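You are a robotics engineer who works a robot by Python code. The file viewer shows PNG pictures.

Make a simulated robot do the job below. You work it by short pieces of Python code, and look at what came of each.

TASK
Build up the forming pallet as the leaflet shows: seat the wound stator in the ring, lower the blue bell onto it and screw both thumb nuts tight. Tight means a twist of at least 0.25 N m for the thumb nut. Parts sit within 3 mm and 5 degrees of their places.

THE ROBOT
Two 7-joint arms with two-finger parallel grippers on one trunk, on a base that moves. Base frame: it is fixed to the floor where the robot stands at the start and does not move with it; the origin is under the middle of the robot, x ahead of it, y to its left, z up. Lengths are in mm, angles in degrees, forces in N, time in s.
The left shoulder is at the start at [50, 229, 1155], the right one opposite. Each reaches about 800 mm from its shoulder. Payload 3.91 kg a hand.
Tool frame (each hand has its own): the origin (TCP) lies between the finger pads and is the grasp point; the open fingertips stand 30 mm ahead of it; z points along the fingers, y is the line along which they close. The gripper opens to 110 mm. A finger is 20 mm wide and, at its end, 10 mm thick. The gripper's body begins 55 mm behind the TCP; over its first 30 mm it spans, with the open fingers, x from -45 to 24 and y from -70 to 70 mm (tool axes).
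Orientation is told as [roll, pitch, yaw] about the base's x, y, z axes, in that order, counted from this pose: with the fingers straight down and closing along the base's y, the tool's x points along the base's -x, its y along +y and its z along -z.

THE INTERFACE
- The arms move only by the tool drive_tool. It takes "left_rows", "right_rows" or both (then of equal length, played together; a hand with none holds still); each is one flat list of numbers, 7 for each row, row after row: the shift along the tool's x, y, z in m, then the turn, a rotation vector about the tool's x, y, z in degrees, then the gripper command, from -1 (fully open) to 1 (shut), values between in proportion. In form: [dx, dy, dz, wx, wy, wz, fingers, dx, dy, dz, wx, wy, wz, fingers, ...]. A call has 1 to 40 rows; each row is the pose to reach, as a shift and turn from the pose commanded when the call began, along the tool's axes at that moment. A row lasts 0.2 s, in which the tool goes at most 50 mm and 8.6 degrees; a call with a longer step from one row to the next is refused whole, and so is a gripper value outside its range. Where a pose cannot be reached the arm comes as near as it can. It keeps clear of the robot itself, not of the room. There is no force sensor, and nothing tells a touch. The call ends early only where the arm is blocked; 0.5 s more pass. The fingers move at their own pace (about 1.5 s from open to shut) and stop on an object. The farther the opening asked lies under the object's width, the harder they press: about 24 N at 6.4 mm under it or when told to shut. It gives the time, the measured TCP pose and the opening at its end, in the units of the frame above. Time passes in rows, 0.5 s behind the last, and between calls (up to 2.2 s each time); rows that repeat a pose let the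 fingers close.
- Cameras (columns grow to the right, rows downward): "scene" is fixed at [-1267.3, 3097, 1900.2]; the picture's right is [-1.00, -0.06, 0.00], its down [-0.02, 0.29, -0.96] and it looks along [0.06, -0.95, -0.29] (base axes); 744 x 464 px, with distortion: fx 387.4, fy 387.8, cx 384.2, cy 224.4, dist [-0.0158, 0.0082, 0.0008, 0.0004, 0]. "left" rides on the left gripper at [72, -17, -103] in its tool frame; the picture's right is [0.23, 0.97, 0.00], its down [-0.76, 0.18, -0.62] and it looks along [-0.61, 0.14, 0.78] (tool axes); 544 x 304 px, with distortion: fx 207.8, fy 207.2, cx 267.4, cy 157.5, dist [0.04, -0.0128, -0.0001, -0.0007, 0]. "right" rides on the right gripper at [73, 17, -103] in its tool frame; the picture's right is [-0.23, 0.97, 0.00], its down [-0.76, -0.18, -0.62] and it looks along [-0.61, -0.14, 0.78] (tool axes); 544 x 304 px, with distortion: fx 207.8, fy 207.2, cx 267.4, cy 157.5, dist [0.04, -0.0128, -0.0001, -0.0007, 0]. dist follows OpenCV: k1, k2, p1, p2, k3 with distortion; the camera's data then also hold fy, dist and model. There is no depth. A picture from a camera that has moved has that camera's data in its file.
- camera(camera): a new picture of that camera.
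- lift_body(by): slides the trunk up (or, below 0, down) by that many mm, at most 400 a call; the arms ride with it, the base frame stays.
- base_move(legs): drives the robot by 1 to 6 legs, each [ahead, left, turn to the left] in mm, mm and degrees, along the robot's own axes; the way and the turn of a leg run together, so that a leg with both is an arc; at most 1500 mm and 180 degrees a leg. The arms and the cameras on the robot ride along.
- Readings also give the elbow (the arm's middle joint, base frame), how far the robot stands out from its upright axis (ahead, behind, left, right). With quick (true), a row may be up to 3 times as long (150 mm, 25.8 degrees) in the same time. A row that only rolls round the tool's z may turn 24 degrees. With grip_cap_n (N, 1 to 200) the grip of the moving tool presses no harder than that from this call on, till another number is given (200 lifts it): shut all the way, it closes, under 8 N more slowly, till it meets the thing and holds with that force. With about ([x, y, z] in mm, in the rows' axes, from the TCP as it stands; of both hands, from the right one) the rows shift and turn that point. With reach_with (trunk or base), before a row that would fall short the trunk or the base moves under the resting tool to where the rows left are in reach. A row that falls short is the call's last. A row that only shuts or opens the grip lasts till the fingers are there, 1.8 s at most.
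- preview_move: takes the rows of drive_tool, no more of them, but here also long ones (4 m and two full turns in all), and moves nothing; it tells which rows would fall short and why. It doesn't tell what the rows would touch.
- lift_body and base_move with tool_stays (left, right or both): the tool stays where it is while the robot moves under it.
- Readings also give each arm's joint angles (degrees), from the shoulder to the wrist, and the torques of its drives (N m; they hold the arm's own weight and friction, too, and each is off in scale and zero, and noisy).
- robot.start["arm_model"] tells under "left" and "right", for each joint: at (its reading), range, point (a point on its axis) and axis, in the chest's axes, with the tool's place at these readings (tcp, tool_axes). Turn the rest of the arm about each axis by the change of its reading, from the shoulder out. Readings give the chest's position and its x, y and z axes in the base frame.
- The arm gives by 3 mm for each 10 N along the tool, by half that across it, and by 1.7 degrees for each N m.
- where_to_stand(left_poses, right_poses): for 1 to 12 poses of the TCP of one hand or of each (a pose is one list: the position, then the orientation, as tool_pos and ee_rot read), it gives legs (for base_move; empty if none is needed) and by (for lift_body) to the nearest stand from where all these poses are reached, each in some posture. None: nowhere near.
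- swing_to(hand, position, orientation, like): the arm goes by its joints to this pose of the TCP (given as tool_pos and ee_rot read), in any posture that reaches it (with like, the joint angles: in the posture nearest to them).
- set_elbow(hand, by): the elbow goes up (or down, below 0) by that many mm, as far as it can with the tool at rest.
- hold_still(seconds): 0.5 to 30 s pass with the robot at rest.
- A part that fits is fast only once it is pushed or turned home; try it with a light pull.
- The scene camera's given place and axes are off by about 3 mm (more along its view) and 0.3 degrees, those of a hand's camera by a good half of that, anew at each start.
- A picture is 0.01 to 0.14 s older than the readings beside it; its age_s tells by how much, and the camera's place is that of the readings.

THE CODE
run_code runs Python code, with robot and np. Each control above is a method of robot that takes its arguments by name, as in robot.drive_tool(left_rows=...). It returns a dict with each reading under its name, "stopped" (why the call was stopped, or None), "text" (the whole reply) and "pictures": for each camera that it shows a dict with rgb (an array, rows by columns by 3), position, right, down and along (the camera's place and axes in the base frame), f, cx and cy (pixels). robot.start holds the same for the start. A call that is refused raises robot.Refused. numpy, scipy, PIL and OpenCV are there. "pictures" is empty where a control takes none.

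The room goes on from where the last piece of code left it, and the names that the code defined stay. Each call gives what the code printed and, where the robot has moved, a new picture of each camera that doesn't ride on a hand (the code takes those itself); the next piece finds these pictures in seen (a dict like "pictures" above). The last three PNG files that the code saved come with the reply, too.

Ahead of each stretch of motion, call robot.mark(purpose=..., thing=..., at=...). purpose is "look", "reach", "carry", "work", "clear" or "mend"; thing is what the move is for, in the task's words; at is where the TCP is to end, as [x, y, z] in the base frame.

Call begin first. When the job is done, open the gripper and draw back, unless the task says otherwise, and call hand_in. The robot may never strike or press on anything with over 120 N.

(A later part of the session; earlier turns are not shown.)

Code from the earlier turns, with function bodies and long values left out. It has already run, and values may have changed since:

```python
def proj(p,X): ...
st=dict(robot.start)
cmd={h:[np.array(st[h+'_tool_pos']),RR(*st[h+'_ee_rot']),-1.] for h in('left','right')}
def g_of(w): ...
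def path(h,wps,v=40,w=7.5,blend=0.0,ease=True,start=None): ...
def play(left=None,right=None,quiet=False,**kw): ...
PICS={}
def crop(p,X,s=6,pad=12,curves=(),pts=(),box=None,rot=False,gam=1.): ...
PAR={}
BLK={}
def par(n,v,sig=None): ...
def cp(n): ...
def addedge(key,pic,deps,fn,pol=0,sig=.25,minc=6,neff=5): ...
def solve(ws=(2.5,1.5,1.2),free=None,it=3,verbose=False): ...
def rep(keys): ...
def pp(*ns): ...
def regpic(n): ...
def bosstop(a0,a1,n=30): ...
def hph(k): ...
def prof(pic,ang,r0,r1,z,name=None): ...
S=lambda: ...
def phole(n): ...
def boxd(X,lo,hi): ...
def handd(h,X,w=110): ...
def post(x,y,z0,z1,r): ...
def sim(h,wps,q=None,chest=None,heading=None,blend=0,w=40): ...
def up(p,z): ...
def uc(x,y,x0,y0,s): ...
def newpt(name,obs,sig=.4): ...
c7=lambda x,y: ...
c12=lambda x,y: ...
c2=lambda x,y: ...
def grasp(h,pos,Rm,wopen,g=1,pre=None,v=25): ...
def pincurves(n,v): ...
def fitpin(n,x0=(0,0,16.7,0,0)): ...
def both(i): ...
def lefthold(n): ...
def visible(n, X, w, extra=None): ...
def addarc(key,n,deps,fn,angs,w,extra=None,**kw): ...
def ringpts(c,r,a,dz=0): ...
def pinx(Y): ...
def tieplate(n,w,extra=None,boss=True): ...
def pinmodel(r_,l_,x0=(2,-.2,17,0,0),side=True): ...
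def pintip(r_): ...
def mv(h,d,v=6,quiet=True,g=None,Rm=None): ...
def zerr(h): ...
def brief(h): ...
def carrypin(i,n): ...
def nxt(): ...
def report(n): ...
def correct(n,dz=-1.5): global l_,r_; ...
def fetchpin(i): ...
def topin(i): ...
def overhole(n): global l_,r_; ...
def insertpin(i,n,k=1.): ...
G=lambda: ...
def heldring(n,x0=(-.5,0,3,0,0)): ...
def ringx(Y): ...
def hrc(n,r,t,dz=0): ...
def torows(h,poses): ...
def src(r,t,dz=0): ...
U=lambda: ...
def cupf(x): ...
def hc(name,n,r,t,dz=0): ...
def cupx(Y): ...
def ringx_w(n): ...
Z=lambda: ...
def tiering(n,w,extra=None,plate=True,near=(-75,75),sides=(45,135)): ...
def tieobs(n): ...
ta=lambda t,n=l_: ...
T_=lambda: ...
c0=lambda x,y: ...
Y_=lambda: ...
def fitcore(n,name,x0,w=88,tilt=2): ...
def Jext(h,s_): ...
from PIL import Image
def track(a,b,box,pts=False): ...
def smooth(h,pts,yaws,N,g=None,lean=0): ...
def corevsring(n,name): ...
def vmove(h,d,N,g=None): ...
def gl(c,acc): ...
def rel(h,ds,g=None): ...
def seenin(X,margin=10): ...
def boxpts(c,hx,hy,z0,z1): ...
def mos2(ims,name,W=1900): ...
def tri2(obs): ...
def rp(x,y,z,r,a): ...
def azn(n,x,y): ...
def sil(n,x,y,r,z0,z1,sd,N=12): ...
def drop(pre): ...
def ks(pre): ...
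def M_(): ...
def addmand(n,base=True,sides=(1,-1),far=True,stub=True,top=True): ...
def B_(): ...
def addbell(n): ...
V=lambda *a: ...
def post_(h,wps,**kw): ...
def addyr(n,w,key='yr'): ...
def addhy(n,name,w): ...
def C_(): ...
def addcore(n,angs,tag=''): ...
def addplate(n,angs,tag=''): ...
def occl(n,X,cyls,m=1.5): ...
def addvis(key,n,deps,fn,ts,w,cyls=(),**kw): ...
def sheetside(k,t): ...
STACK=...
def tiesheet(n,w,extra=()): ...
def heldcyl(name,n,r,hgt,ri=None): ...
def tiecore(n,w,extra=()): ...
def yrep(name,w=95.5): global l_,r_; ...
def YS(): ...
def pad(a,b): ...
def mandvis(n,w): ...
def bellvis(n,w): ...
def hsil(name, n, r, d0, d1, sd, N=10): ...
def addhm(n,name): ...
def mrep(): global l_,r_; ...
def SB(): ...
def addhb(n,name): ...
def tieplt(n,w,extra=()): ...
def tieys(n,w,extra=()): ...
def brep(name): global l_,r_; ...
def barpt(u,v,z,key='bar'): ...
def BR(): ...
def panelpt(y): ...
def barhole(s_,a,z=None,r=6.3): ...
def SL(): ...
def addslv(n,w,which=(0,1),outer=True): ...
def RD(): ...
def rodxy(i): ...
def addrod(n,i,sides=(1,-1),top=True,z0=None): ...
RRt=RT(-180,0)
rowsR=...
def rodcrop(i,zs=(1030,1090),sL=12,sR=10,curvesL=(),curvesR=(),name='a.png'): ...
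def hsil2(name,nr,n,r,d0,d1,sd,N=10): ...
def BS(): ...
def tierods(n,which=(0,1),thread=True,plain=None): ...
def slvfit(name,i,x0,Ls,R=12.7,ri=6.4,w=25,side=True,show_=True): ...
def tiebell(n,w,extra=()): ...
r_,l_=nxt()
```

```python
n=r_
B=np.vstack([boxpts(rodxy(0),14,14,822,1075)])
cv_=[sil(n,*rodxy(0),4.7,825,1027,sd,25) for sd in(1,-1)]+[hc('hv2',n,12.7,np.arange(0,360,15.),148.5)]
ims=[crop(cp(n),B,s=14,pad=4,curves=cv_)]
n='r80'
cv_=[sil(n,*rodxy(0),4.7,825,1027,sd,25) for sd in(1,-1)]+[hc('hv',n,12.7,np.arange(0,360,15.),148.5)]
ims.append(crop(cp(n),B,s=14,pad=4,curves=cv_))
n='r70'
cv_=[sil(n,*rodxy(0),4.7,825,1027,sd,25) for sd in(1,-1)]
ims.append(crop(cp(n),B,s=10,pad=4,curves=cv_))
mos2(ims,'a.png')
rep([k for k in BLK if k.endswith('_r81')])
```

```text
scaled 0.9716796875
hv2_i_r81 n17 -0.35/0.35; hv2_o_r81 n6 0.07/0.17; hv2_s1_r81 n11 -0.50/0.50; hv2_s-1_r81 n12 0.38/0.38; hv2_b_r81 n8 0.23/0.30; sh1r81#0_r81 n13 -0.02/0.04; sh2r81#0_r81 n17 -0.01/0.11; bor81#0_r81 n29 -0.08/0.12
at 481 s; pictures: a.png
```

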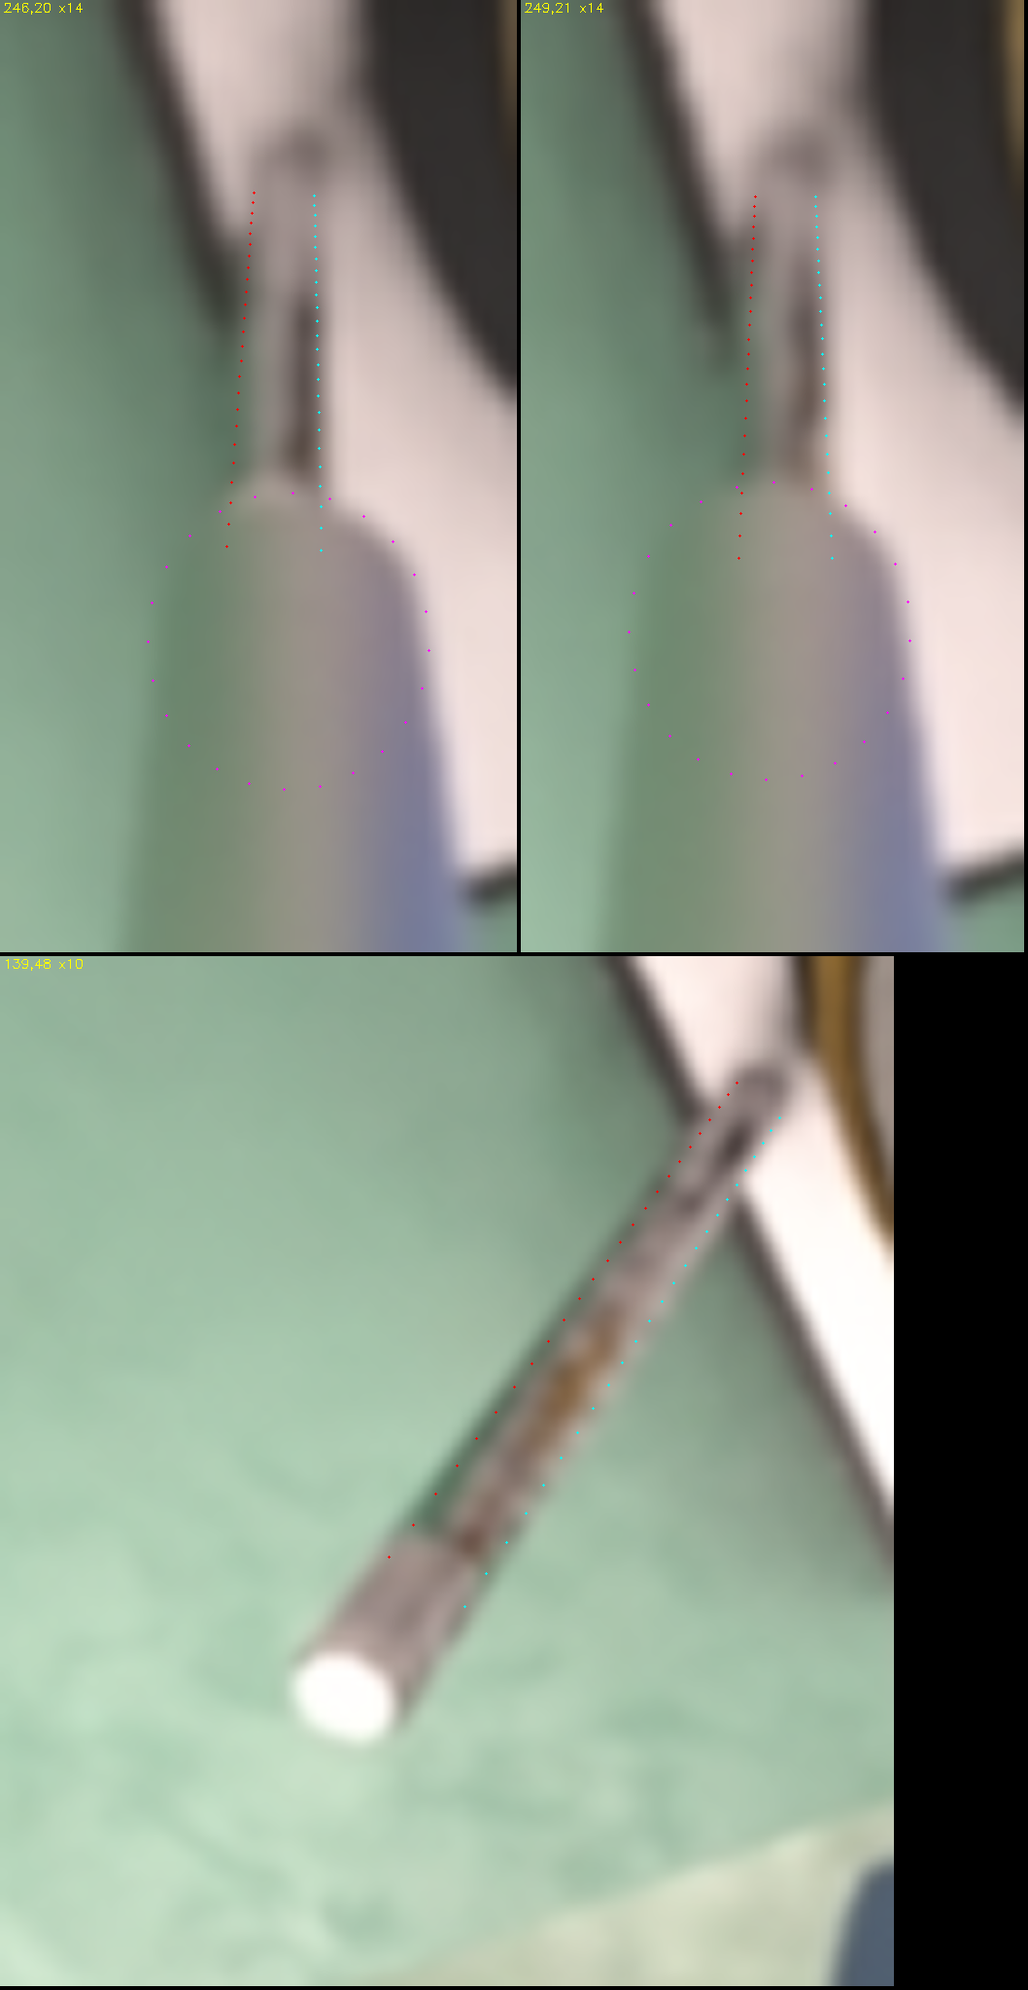

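```python
play(right=rel('right',[(0,1.2,-1.5),(0,1.7,-3.5)]))
r_,l_=nxt(); slvfit('hv3',0,PAR['hv2'].copy(),148.5)
```

```text
t 482.1 stopped None
right [578.7, 73.8, 1221.7] [-0.2, -0.4, 179.8] w 24.6 err [-0.6 -1.   1.2] q [135.3, 1.5, -96.0, 94.6, -44.5, 83.3, 93.2] tq [11.98, 4.04, 5.16, -6.47, 0.04, -0.12, -0.08] elbow [579.6, -227.2, 1427.4]
[ 579.2   73.7 1221.9] [ -0.31  -0.37 179.82]
hv3 [ 0.27  0.29 17.23  0.2   1.2 ] +- [0.44 0.15 0.65 0.09 0.17]
hv3_i_r82 n17 -0.35/0.35; hv3_o_r82 n5 0.08/0.09; hv3_s1_r82 n11 -0.56/0.56; hv3_s-1_r82 n12 0.33/0.33; hv3_b_r82 n8 0.37/0.43; hv3_L1_l82 n8 0.03/0.06; hv3_L-1_l82 n8 0.27/0.27; rq0s1_l82 n4 0.06/0.06; rq0s-1_l82 n7 0.87/0.87
top [ 580.5   72.4 1205.3] foot [ 582.7   73.3 1056.8] off [ 0.5 -0.3] (own cam only [-1.  -0.1] ) gap 3.4 cmd [ 579.3   74.8 1220.5] dp [ 0.71 -1.05  0.47 -0.25  0.01 -0.09]
at 482 s; pictures: scene, a.png
```

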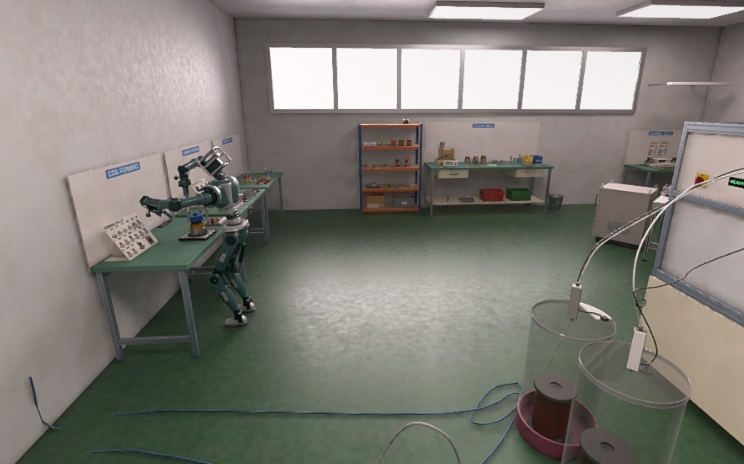

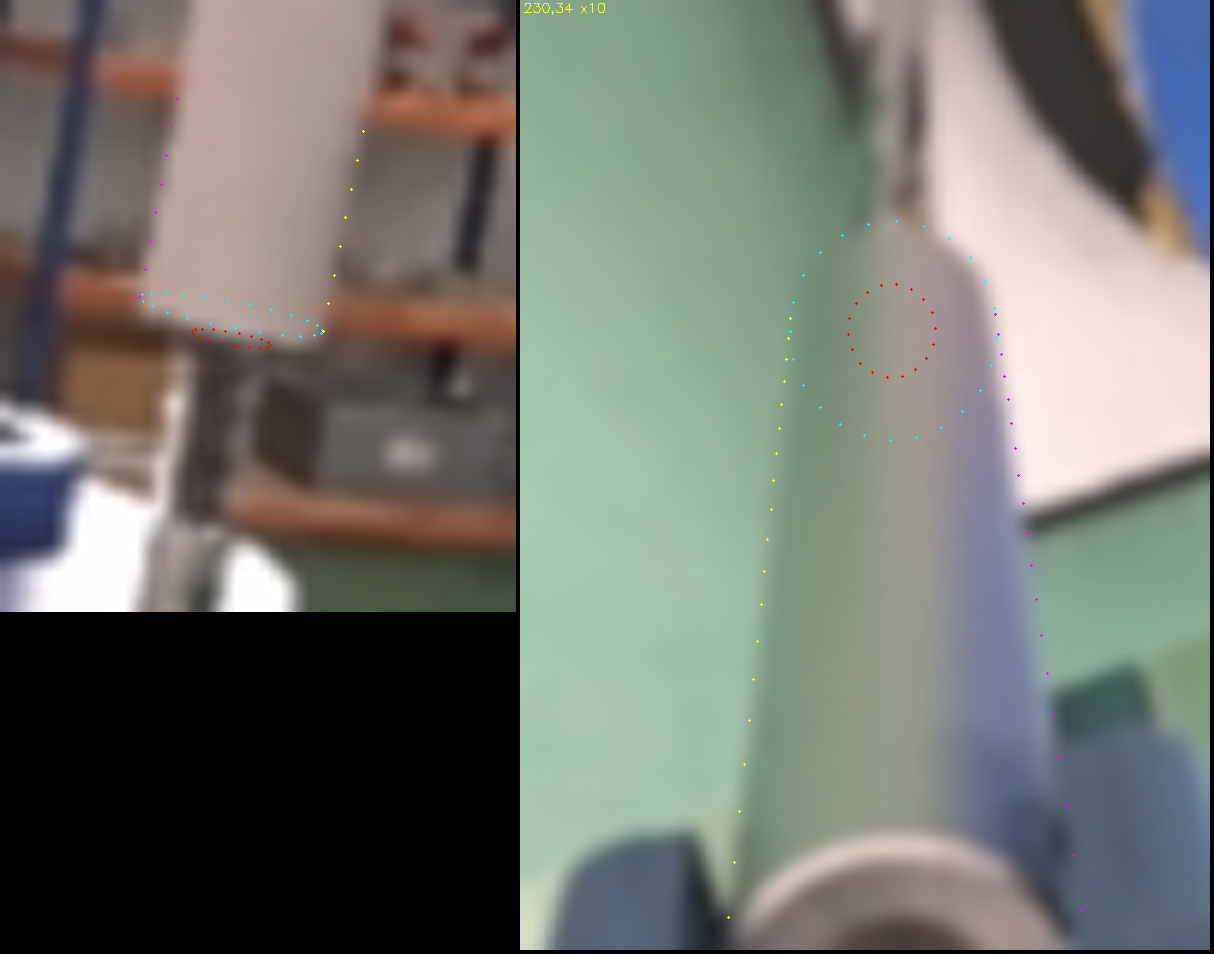

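```python
play(right=rel('right',[(0,0.1,-2),(0,0.1,-4),(0,0.1,-6.5),(0,0.1,-9),(0,0.1,-11)]))
r_,l_=nxt(); rodcrop(0)
print(track('r82',r_,(250,115,290,150)))
```

```text
t 483.4 stopped None
right [579.9, 73.6, 1210.7] [-0.2, -0.5, 179.8] w 24.6 err [ 0.6 -1.3  1.2] q [134.6, 1.2, -96.8, 95.6, -45.3, 81.8, 93.7] tq [12.29, 4.68, 5.28, -6.25, 0.01, -0.14, -0.08] elbow [585.1, -225.5, 1430.0]
[ 579.6   73.8 1210.6] [ -0.24  -0.48 179.78]
(array([-0.04, -0.  ], dtype=float32), array([0.32, 0.5 ], dtype=float32))
at 483 s; pictures: scene, a.png
```

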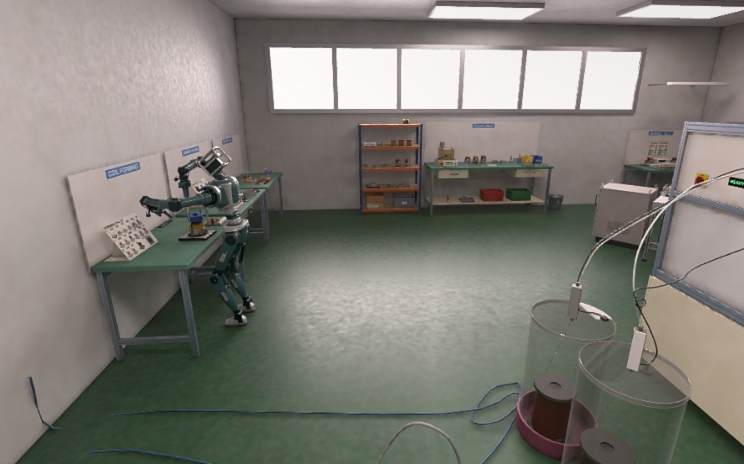

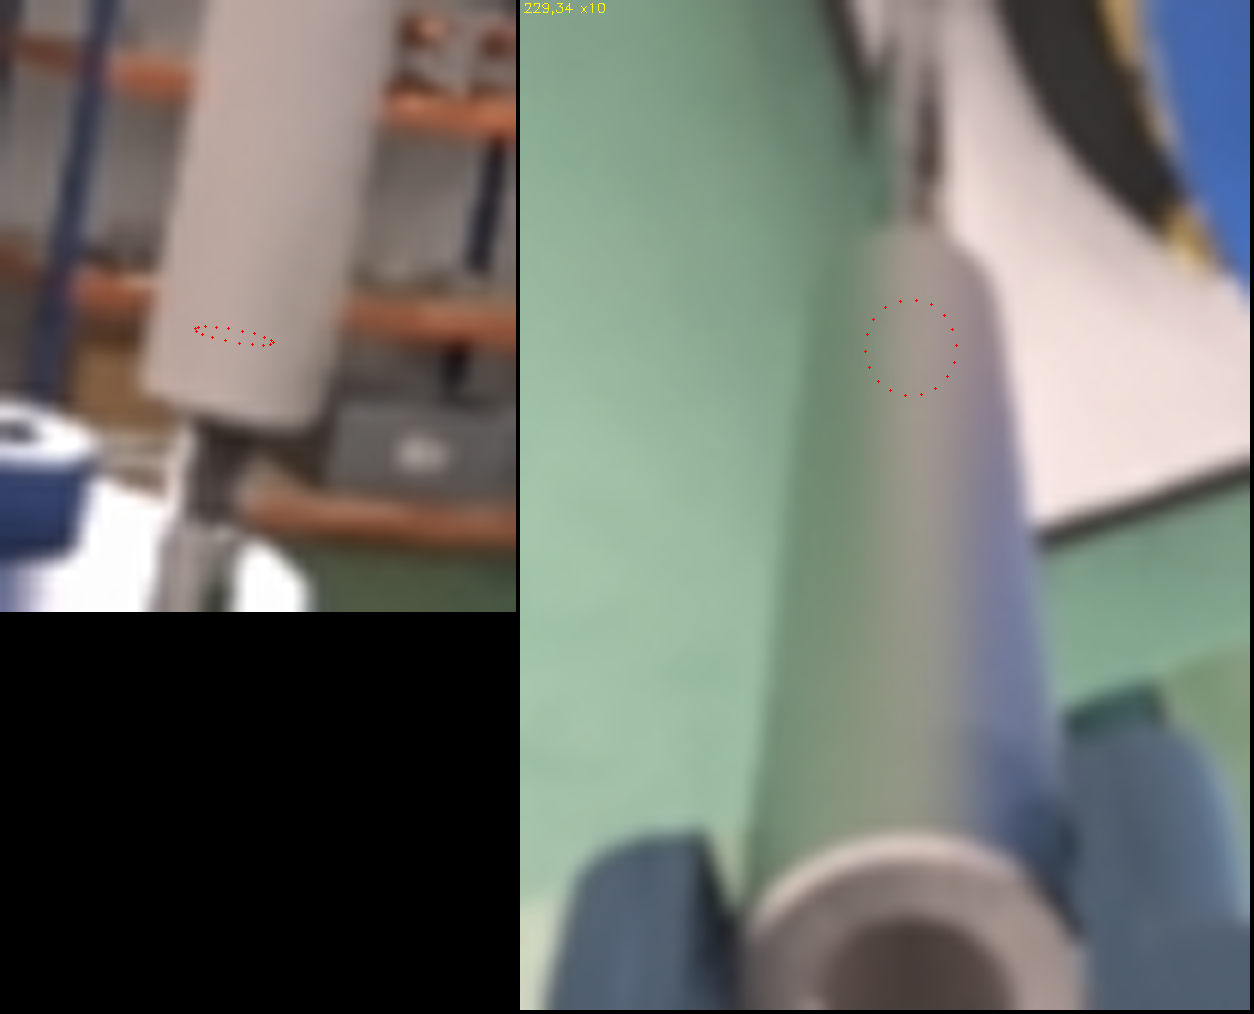

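```python
def ramp(h,d,steps):
    cs=np.cumsum(steps)/np.sum(steps); return rel(h,[tuple(np.array(d,float)*c) for c in cs])
play(right=ramp('right',[1.2,0,-100],[5,9,13,15,15,15,15,13]),quiet=True); print(st['right_tool_pos'],zerr('right'))
assert zerr('right')<4
play(right=ramp('right',[0.5,-0.3,-106],[12,15,15,15,15,13,10,7,4]))
r_,l_=nxt(); print(track('r82',r_,(250,115,290,150)))
mos2([crop(cp(l_),None,s=5,box=(180,10,330,190),rot=True),crop(cp(r_),None,s=4,box=(150,0,400,200))],'a.png')
```

```text
[580.1, 73.5, 1109.8] 0.2999999999999545
t 487.8 stopped None
right [581.7, 73.9, 1004.6] [-0.2, -0.3, 179.7] w 24.6 err [ 0.7 -0.7  1.1] q [120.3, -8.0, -116.5, 106.4, -64.3, 54.8, 104.2] tq [12.51, 2.53, 5.54, -2.67, 0.49, -0.16, -0.06] elbow [625.8, -174.0, 1358.9]
[ 581.4   74.2 1005.3] [ -0.25  -0.23 179.73]
(array([0.25, 8.49], dtype=float32), array([21.05, 40.54], dtype=float32))
at 488 s; pictures: scene, a.png
```

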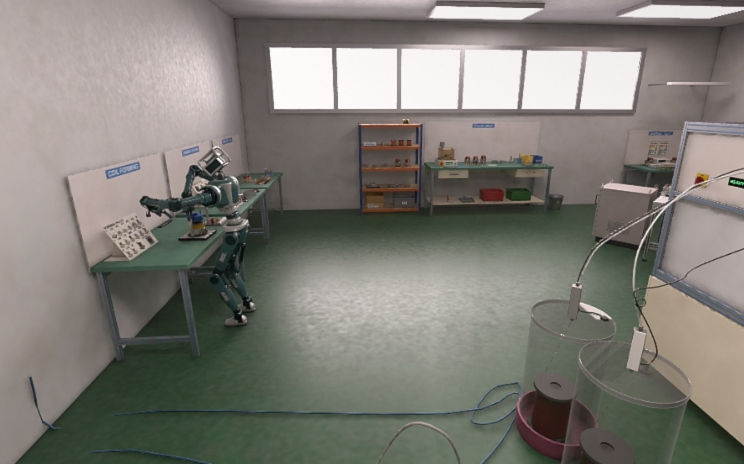

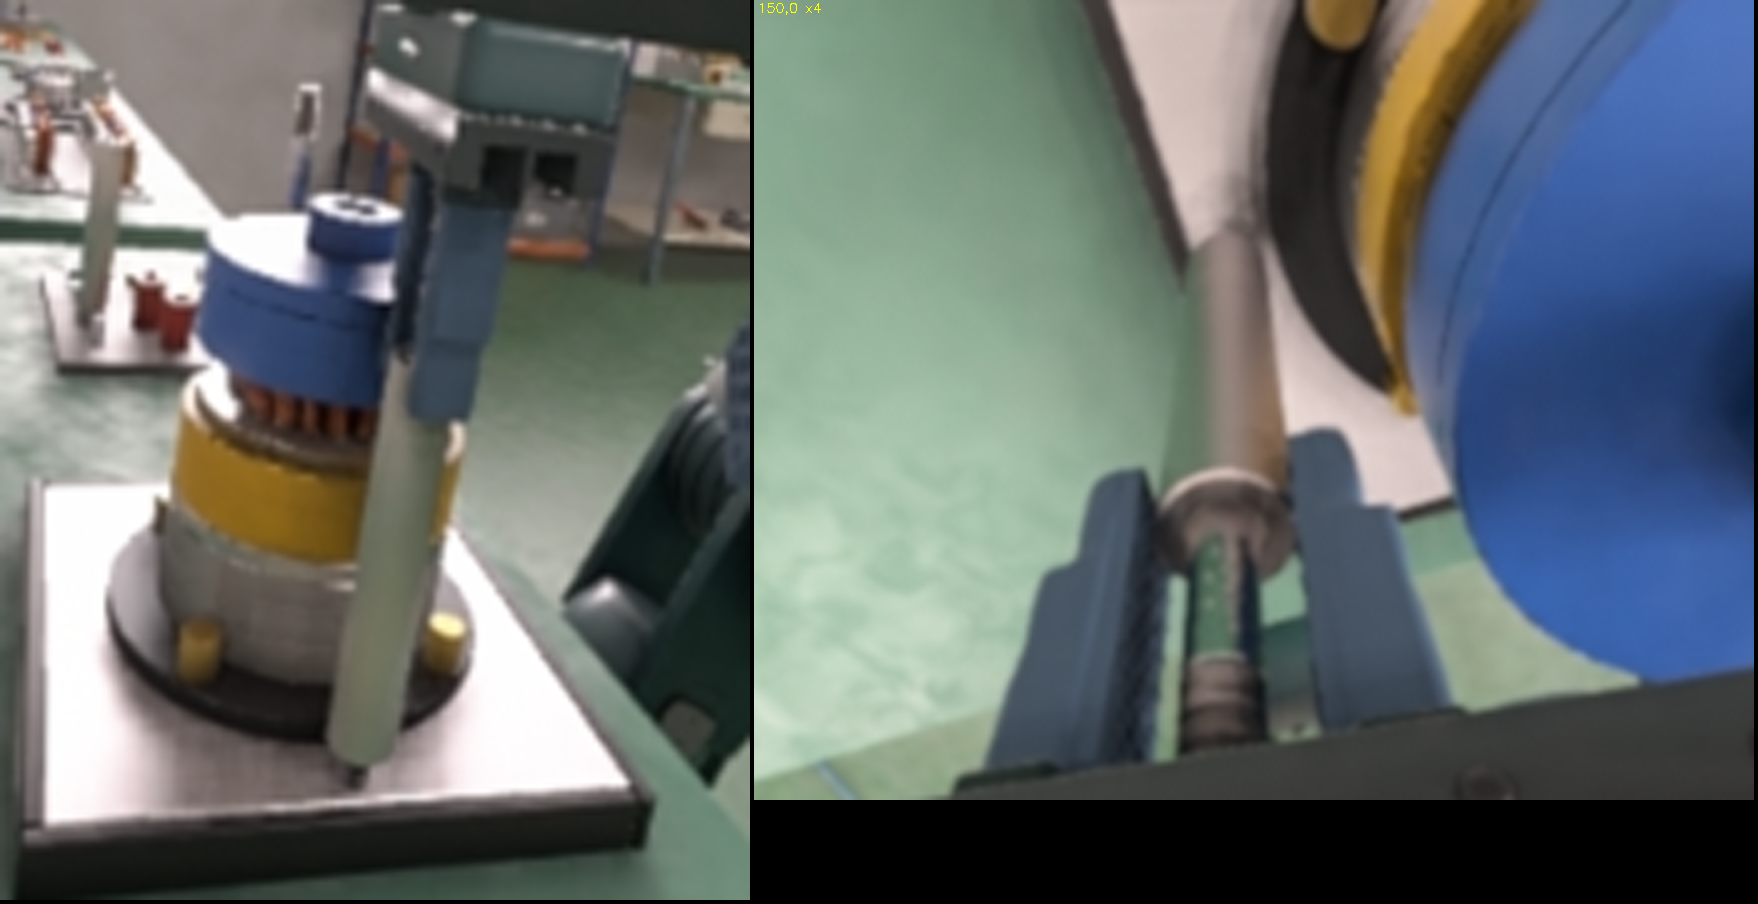

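```python
mos2([crop(cp(r_),None,s=14,box=(245,140,295,195),gam=0.7)],'b.png')
robot.mark(purpose='clear',thing='long sleeve',at=[582,74,1105])
rowsR=rel('right',[(0,0,0,g_of(32)),(0,0,0,g_of(32)),(0,0,6,g_of(34)),(0,0,26,g_of(36))])
rowsR+=path('right',[(V(582,73,1108),RRt,g_of(38)),(V(680,-150,1108),RRt,g_of(38)),(V(697.5,-408.3,1060),RRt,g_of(38)),(V(697.5,-408.3,1015),RRt,g_of(38))],v=40,blend=25,start=rowsR[-1])
_=sim('right',[(q[0],q[1],None) for q in rowsR[6:]])
play(right=rowsR[:6],quiet=True) if False else None
robot.mark(purpose='reach',thing='long sleeve',at=[696,-408,980])
play(right=rowsR)
r_,l_=nxt()
addslv(r_,38,(1,)); solve(ws=(4,2,1.2),free=['dp_'+r_]); print(cp(r_)['tcp'].round(1),cmd['right'][0])
mos2([crop(cp(l_),None,s=5,box=(180,10,330,190),rot=True,curves=[rp(*rodxy(0),822.5,12.7,np.arange(0,360,20)),rp(*rodxy(0),971,12.7,np.arange(0,360,20))]),crop(cp(r_),None,s=4,box=(170,0,420,200))],'a.png')
```

```text
[ 698. -408. 1015.] [   0.    0. -180.] q [ 133.   83. -138.  114.  -88.   83.   34.] err 0 elbow [ 440. -559. 1239.] hand {'rodL': 1, 'rodR': 43} arm {}
t 493.3 stopped None
right [698.3, -408.3, 1015.0] [-0.3, -0.2, 179.7] w 37.2 err [0.8 0.  0. ] q [121.2, 83.7, -124.8, 113.6, -88.1, 85.3, 34.0] tq [7.7, -4.75, 5.88, -0.9, 0.13, -0.14, -0.11] elbow [440.2, -558.3, 1230.2]
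[ 698.2 -408.2 1015. ] [ -0.34  -0.19 179.79]
[ 699.2 -409.  1014.4] [ 697.5 -408.3 1015. ]
at 493 s; pictures: scene, b.png, a.png
```

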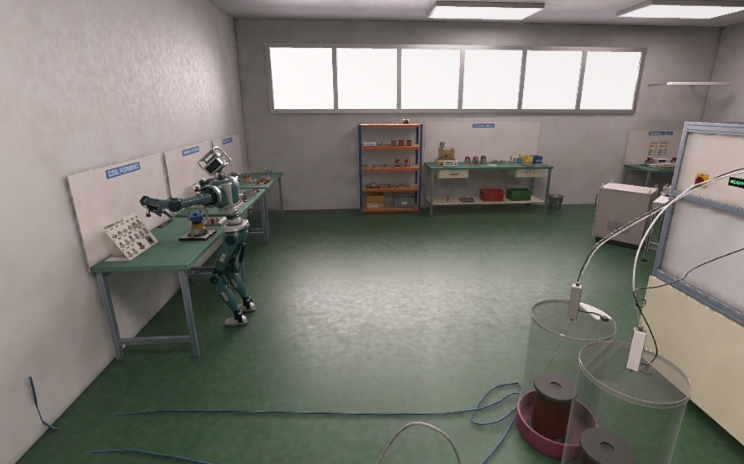

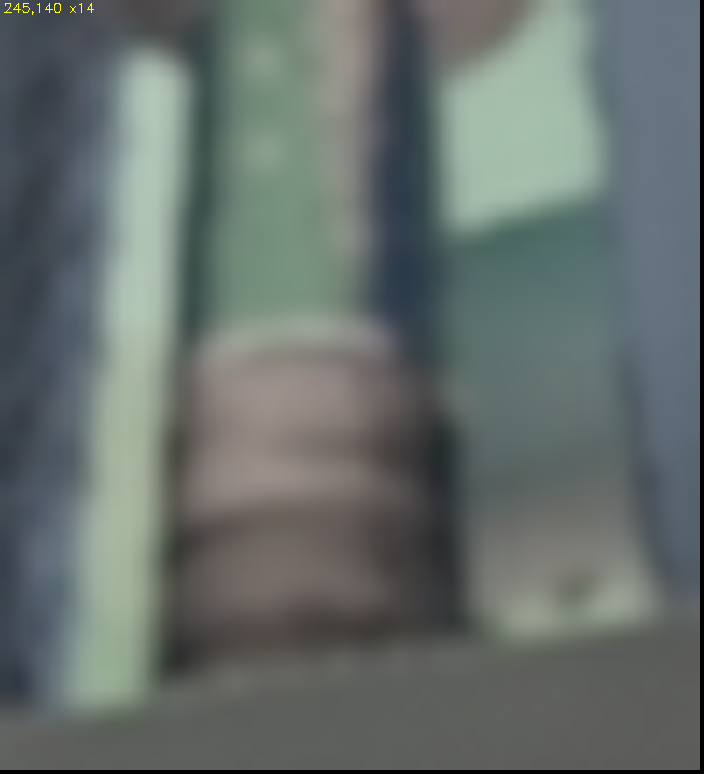

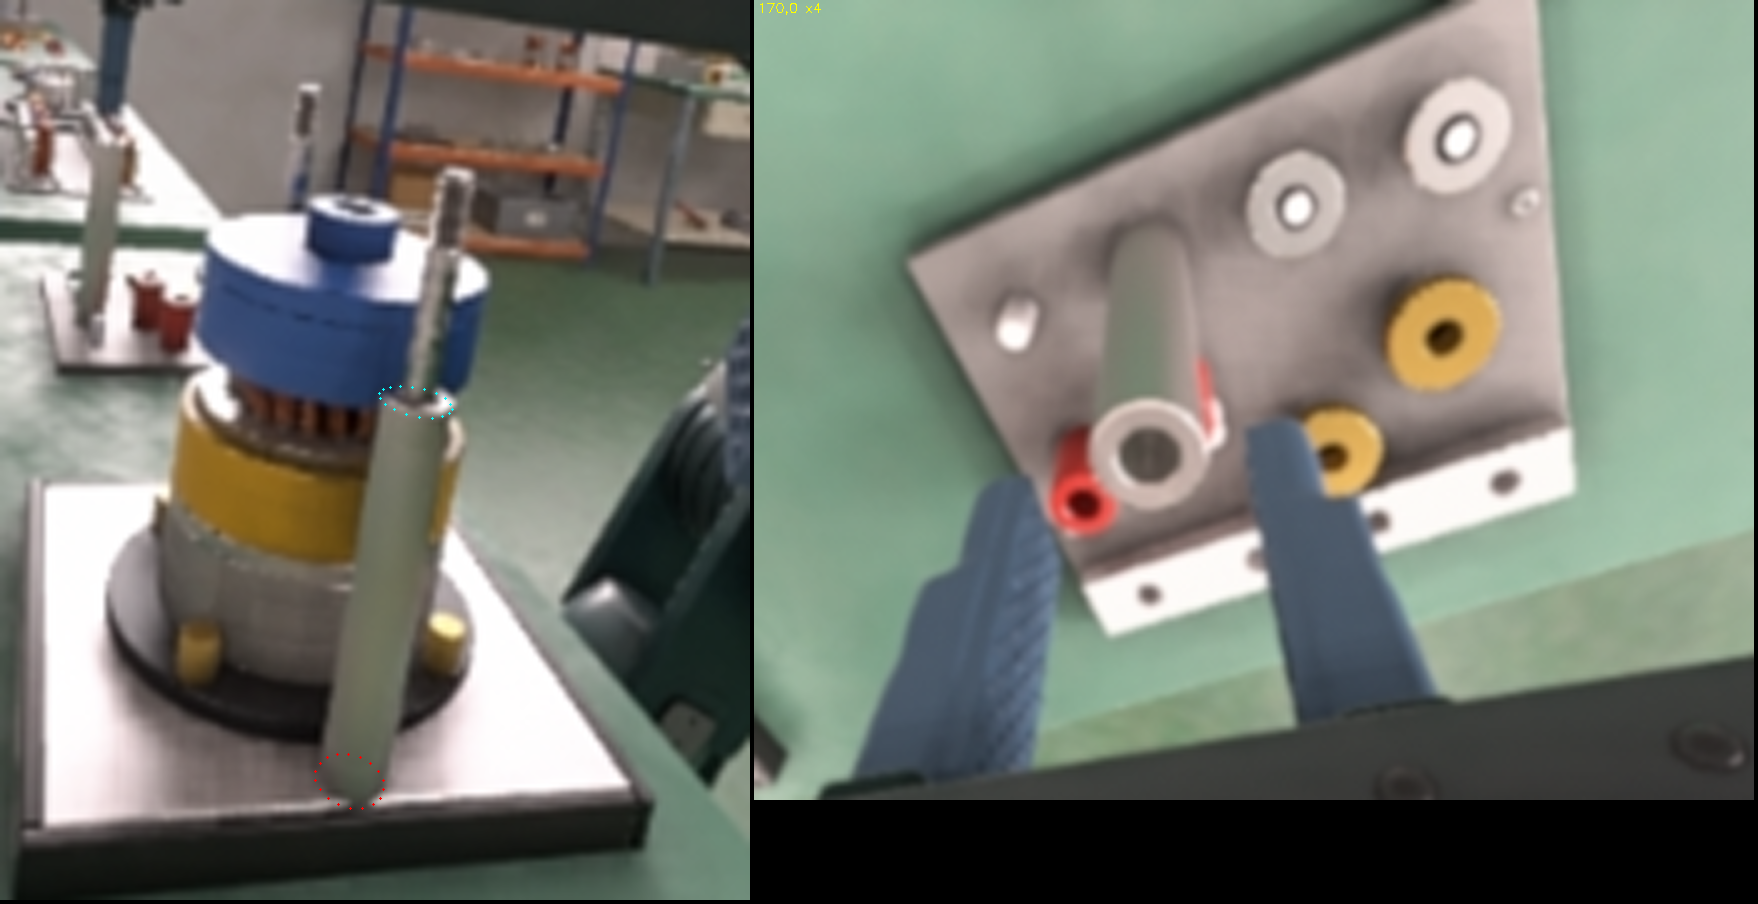

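```python
play(right=rel('right',[(-1.2,0.2,-5,g_of(38)),(-2.4,0.4,-15,g_of(38)),(-2.4,0.4,-25,g_of(38)),(-2.4,0.4,-32,g_of(36)),(-2.4,0.4,-35,g_of(32))]+[(-2.4,0.4,-35,1)]*4))
assert 22<st['right_width']<27
robot.mark(purpose='carry',thing='long sleeve',at=[598,-124,1003])
pr=cmd['right'][0].copy()
rowsR=rel('right',[(0,0,4),(0,0,14),(0,0,32)])
rowsR+=path('right',[(V(pr[0],pr[1],1070),RRt,1),(V(650,-260,1244),RRt,1),(V(597.3,-123.8,1244),RRt,1)],v=34,blend=30,start=rowsR[-1])
rowsR+=[(V(597.3,-123.8,z),RRt,1) for z in(1238,1232,1230)]
print([(int(np.hypot(q[0][0]-598,q[0][1]+124)),int(q[0][2]-168-1053.5)) for q in rowsR[8:]])
play(right=rowsR)
STACK.append((582.2,73.7,12.7,822,971))
r_,l_=nxt(); slvfit('hv4',1,[0,0,20,0,0.5],148.5)
```

```text
t 495.8 stopped None
right [694.3, -408.6, 978.7] [-0.2, -0.4, 179.9] w 24.6 err [-0.8 -0.7 -1.3] q [116.5, 83.6, -126.6, 113.9, -91.0, 79.6, 34.7] tq [8.36, -4.24, 5.93, -0.26, 0.08, -0.14, -0.1] elbow [439.4, -559.1, 1224.6]
[(215, -56), (193, -31), (171, -6), (146, 14), (117, 22), (83, 22), (49, 22), (16, 22), (0, 22), (0, 16), (0, 10), (0, 8)]
t 500.3 stopped None
right [597.3, -124.4, 1230.3] [-0.2, -0.4, 179.9] w 24.5 err [ 0.  -0.6  0.3] q [138.1, 38.6, -98.8, 119.7, -46.5, 91.0, 83.8] tq [10.67, -0.96, 4.86, -6.16, 0.0, -0.12, -0.09] elbow [548.2, -422.1, 1403.8]
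[ 597.8 -123.8 1230.6] [ -0.32  -0.36 179.88]
hv4 [ 0.2   0.25 19.38  0.23  1.36] +- [0.46 0.15 0.71 0.08 0.17]
hv4_i_r86 n18 -0.27/0.27; hv4_o_r86 n8 0.09/0.15; hv4_s1_r86 n9 -0.19/0.29; hv4_s-1_r86 n10 0.28/0.33; hv4_b_r86 n11 0.15/0.16; hv4_L1_l86 n8 -0.17/0.17; hv4_L-1_l86 n8 0.51/0.51; rq1s1_l86 n8 -1.23/1.23; rq1s-1_l86 n8 0.32/0.39
top [ 598.7 -124.2 1210.7] foot [ 601.3 -122.8 1062.2] off [3.  1.3] (own cam only [2.2 1.6] ) gap 8.8 cmd [ 597.3 -123.8 1230. ] dp [ 0.4  -0.78 -0.85 -0.13  0.08 -0.1 ]
at 500 s; pictures: scene, a.png
```

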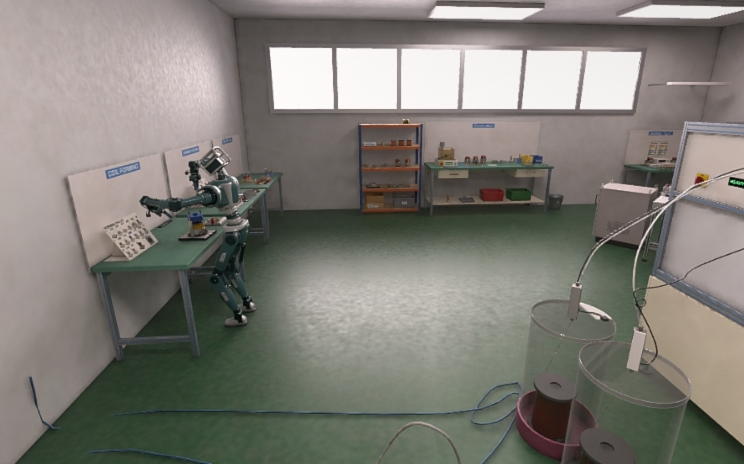

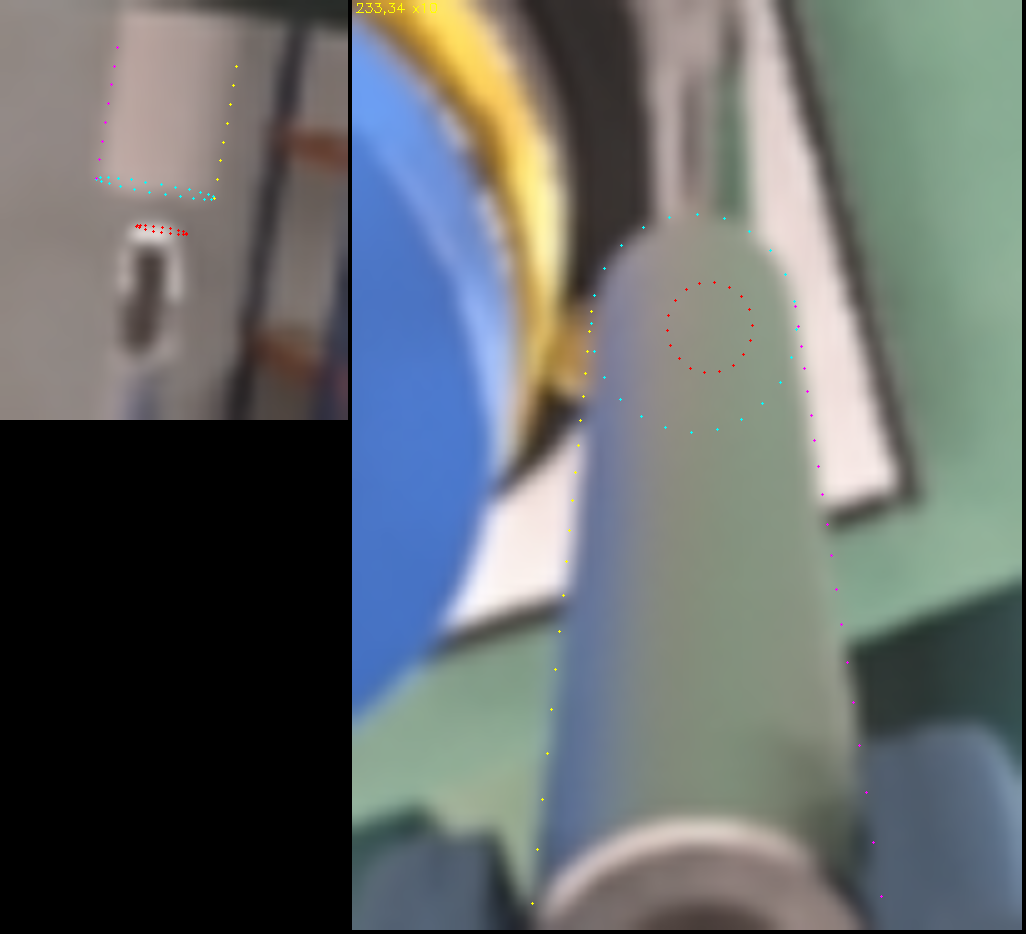

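```python
from scipy.ndimage import map_coordinates
from PIL import ImageDraw
def vplane(n,x,y,half=20,z0=1020,z1=1090,res=0.1):
    a,D=azn(n,x,y); e=V(-np.sin(np.radians(a)),np.cos(np.radians(a)),0)
    us=np.arange(-half,half+1e-6,res); zs=np.arange(z1,z0-1e-6,-res)
    X=V(x,y,0)+us[None,:,None]*e+zs[:,None,None]*V(0,0,1)
    uv=proj(cp(n),X.reshape(-1,3)); im=PICS[n]['rgb'].astype(float)
    out=np.stack([map_coordinates(im[...,c],[uv[:,1],uv[:,0]],order=3,mode='nearest') for c in range(3)],-1).reshape(len(zs),len(us),3)
    return us,zs,out,e
def symc(us,pr,r0,r1,cs=np.arange(-6,6.01,0.05)):
    g=np.linalg.norm(np.gradient(pr,axis=0),axis=1); rr=np.linspace(r0,r1,25)
    sc=[np.sum(np.sqrt(np.interp(c-rr,us,g)*np.interp(c+rr,us,g))) for c in cs]
    return cs[int(np.argmax(sc))]
def sidecheck(n,i,zpart,R,name='b.png',zrod=(1031,1049)):
    us,zs,im,e=vplane(n,*rodxy(i),half=max(20,R+8),z1=max(1075,zpart[1]+5))
    pr=im[(zs>zrod[0])&(zs<zrod[1])].mean(0); ps=im[(zs>zpart[0])&(zs<zpart[1])].mean(0)
    c1=symc(us,pr,1.5,7.5); c2=symc(us,ps,R-3,R+3)
    I=Image.fromarray(np.clip(im,0,255).astype(np.uint8)); W_,H_=I.size; d=ImageDraw.Draw(I)
    tx=lambda u:(u-us[0])*10; tz=lambda z:(zs[0]-z)*10
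    for s_ in(-5.4,0,5.4): d.line([tx(c1+s_),tz(zrod[0]),tx(c1+s_),tz(zrod[1])],fill=(255,0,0))
    for s_ in(-R,0,R): d.line([tx(c2+s_),tz(zpart[0]),tx(c2+s_),tz(zpart[1])],fill=(0,255,255))
    for z in range(1020,int(zs[0]),5): d.line([0,tz(z),8,tz(z)],fill=(255,255,0)); d.text((10,tz(z)-5),str(z),fill=(255,255,0))
    P_=Image.new('RGB',(W_,H_),(0,0,0)); d=ImageDraw.Draw(P_)
    for p_,col in((pr,(255,80,80)),(ps,(80,255,255))): d.line([(tx(u),H_-v*H_/255) for u,v in zip(us,p_.mean(1))],fill=col)
    d.line([tx(c1),0,tx(c1),H_],fill=(255,0,0)); d.line([tx(c2),0,tx(c2),H_],fill=(0,255,255))
    mos2([np.array(I),np.array(P_)],name)
    print('side: rod',round(c1,2),'part',round(c2,2),'diff',round(c2-c1,2),'along',e[:2].round(2))
    return c2-c1,e
sidecheck('l86',1,(1065,1080),12.6)
sidecheck('l82',0,(1062,1080),12.6,'c.png')
```

```text
side: rod -1.15 part -2.75 diff -1.6 along [-0.98  0.18]
side: rod -0.85 part -0.8 diff 0.05 along [-0.94  0.33]
at 500 s; pictures: b.png, c.png
```

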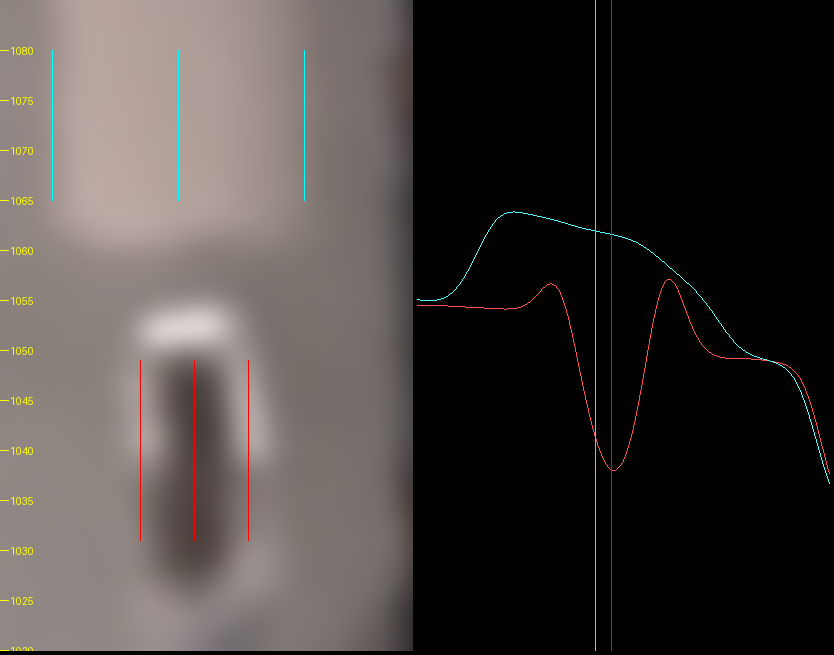

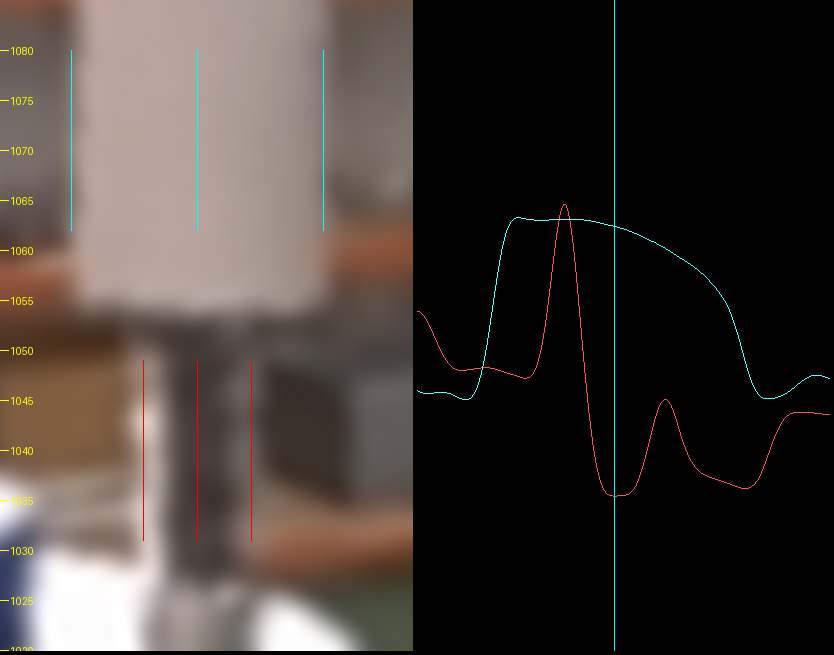

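```python
play(right=rel('right',[(-1.1,-1.0,-2),(-1.4,-1.3,-4.5)]))
r_,l_=nxt(); slvfit('hv5',1,PAR['hv4'].copy(),148.5,side=False)
sidecheck(l_,1,(1061,1078),12.5)
```

```text
t 501.0 stopped None
right [596.8, -124.5, 1226.5] [-0.2, -0.4, 179.9] w 24.5 err [0.9 0.6 1. ] q [137.9, 39.0, -99.0, 120.7, -46.9, 90.4, 84.2] tq [10.69, -1.29, 4.87, -6.2, 0.04, -0.11, -0.07] elbow [552.4, -422.5, 1397.9]
[ 597.1 -125.  1226.7] [ -0.3   -0.4  179.88]
hv5 [-0.24  0.18 20.09  0.24  1.34] +- [0.49 0.14 0.74 0.08 0.17]
hv5_i_r87 n18 -0.32/0.32; hv5_o_r87 n8 0.07/0.07; hv5_s1_r87 n9 -0.18/0.19; hv5_s-1_r87 n10 0.16/0.22; hv5_b_r87 n10 -0.01/0.07; rq1s1_l87 n8 -1.42/1.42; rq1s-1_l87 n8 0.07/0.19
top [ 596.8 -125.1 1205.6] foot [ 599.3 -123.8 1057.1] off [1.  0.3] (own cam only [1.  0.3] ) gap 3.7 cmd [ 595.9 -125.1 1225.5] dp [-0.2   0.37 -1.25 -0.12  0.01 -0.13]
side: rod -1.7 part -2.0 diff -0.3 along [-0.98  0.18]
at 501 s; pictures: scene, a.png, b.png
```

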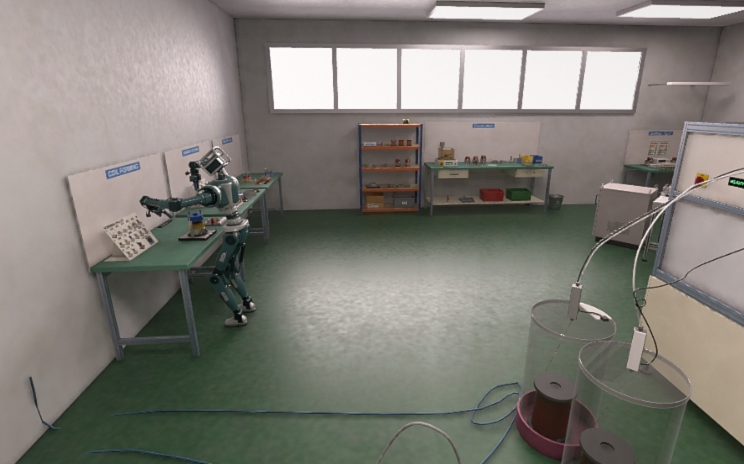

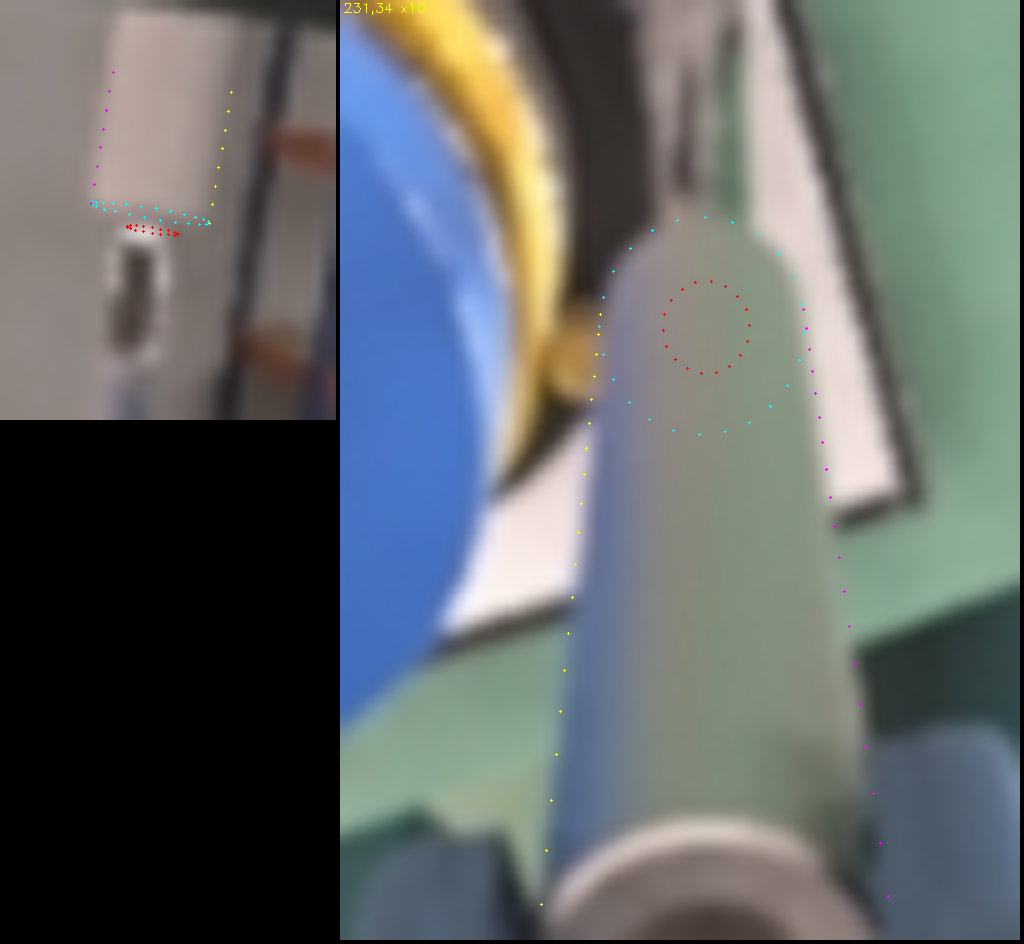

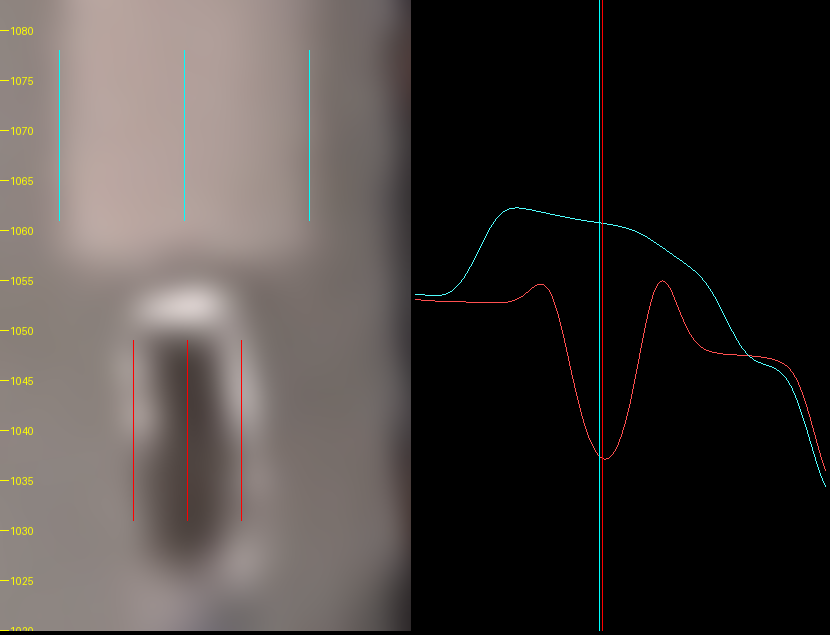

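```python
play(right=rel('right',[(0,0,-2),(0,0,-4),(0,0,-6.5),(0,0,-9),(0,0,-12)]))
prevr=r_; r_,l_=nxt(); tk=track(prevr,r_,(250,115,290,150)); print(tk)
rodcrop(1,name='b.png')
assert zerr('right')<2.5 and abs(tk[0][1])<1
play(right=ramp('right',[1.3,0.6,-102],[5,9,13,15,15,15,15,13]),quiet=True); print(st['right_tool_pos'],zerr('right'))
assert zerr('right')<4
play(right=ramp('right',[0.7,0.3,1002.5-cmd['right'][0][2]],[12,15,15,15,15,13,10,7,4]))
r_,l_=nxt()
mos2([crop(cp(l_),None,s=5,box=(180,10,330,190),rot=True),crop(cp(r_),None,s=4,box=(150,0,400,200))],'a.png')
```

```text
t 502.4 stopped None
right [596.7, -125.6, 1214.5] [-0.2, -0.4, 179.9] w 24.5 err [ 0.8 -0.5  1. ] q [136.9, 39.2, -99.6, 122.3, -48.3, 89.0, 84.8] tq [10.73, -0.55, 4.96, -5.96, 0.06, -0.12, -0.08] elbow [555.4, -425.0, 1397.6]
[ 596.7 -125.3 1214.2] [ -0.25  -0.33 179.84]
(array([-0.02,  0.01], dtype=float32), array([0.24, 0.43], dtype=float32))
[597.4, -124.2, 1112.4] 0.900000000000091
t 506.6 stopped None
right [597.5, -125.0, 1002.2] [-0.3, -0.5, 179.8] w 24.4 err [-0.4 -0.8 -0.3] q [115.9, 34.3, -120.6, 135.1, -84.6, 64.2, 99.0] tq [12.77, -0.35, 5.39, -1.59, 0.22, -0.12, -0.13] elbow [620.6, -401.1, 1321.9]
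[ 597.1 -125.  1002.6] [ -0.35  -0.39 179.82]
at 507 s; pictures: scene, b.png, a.png
```

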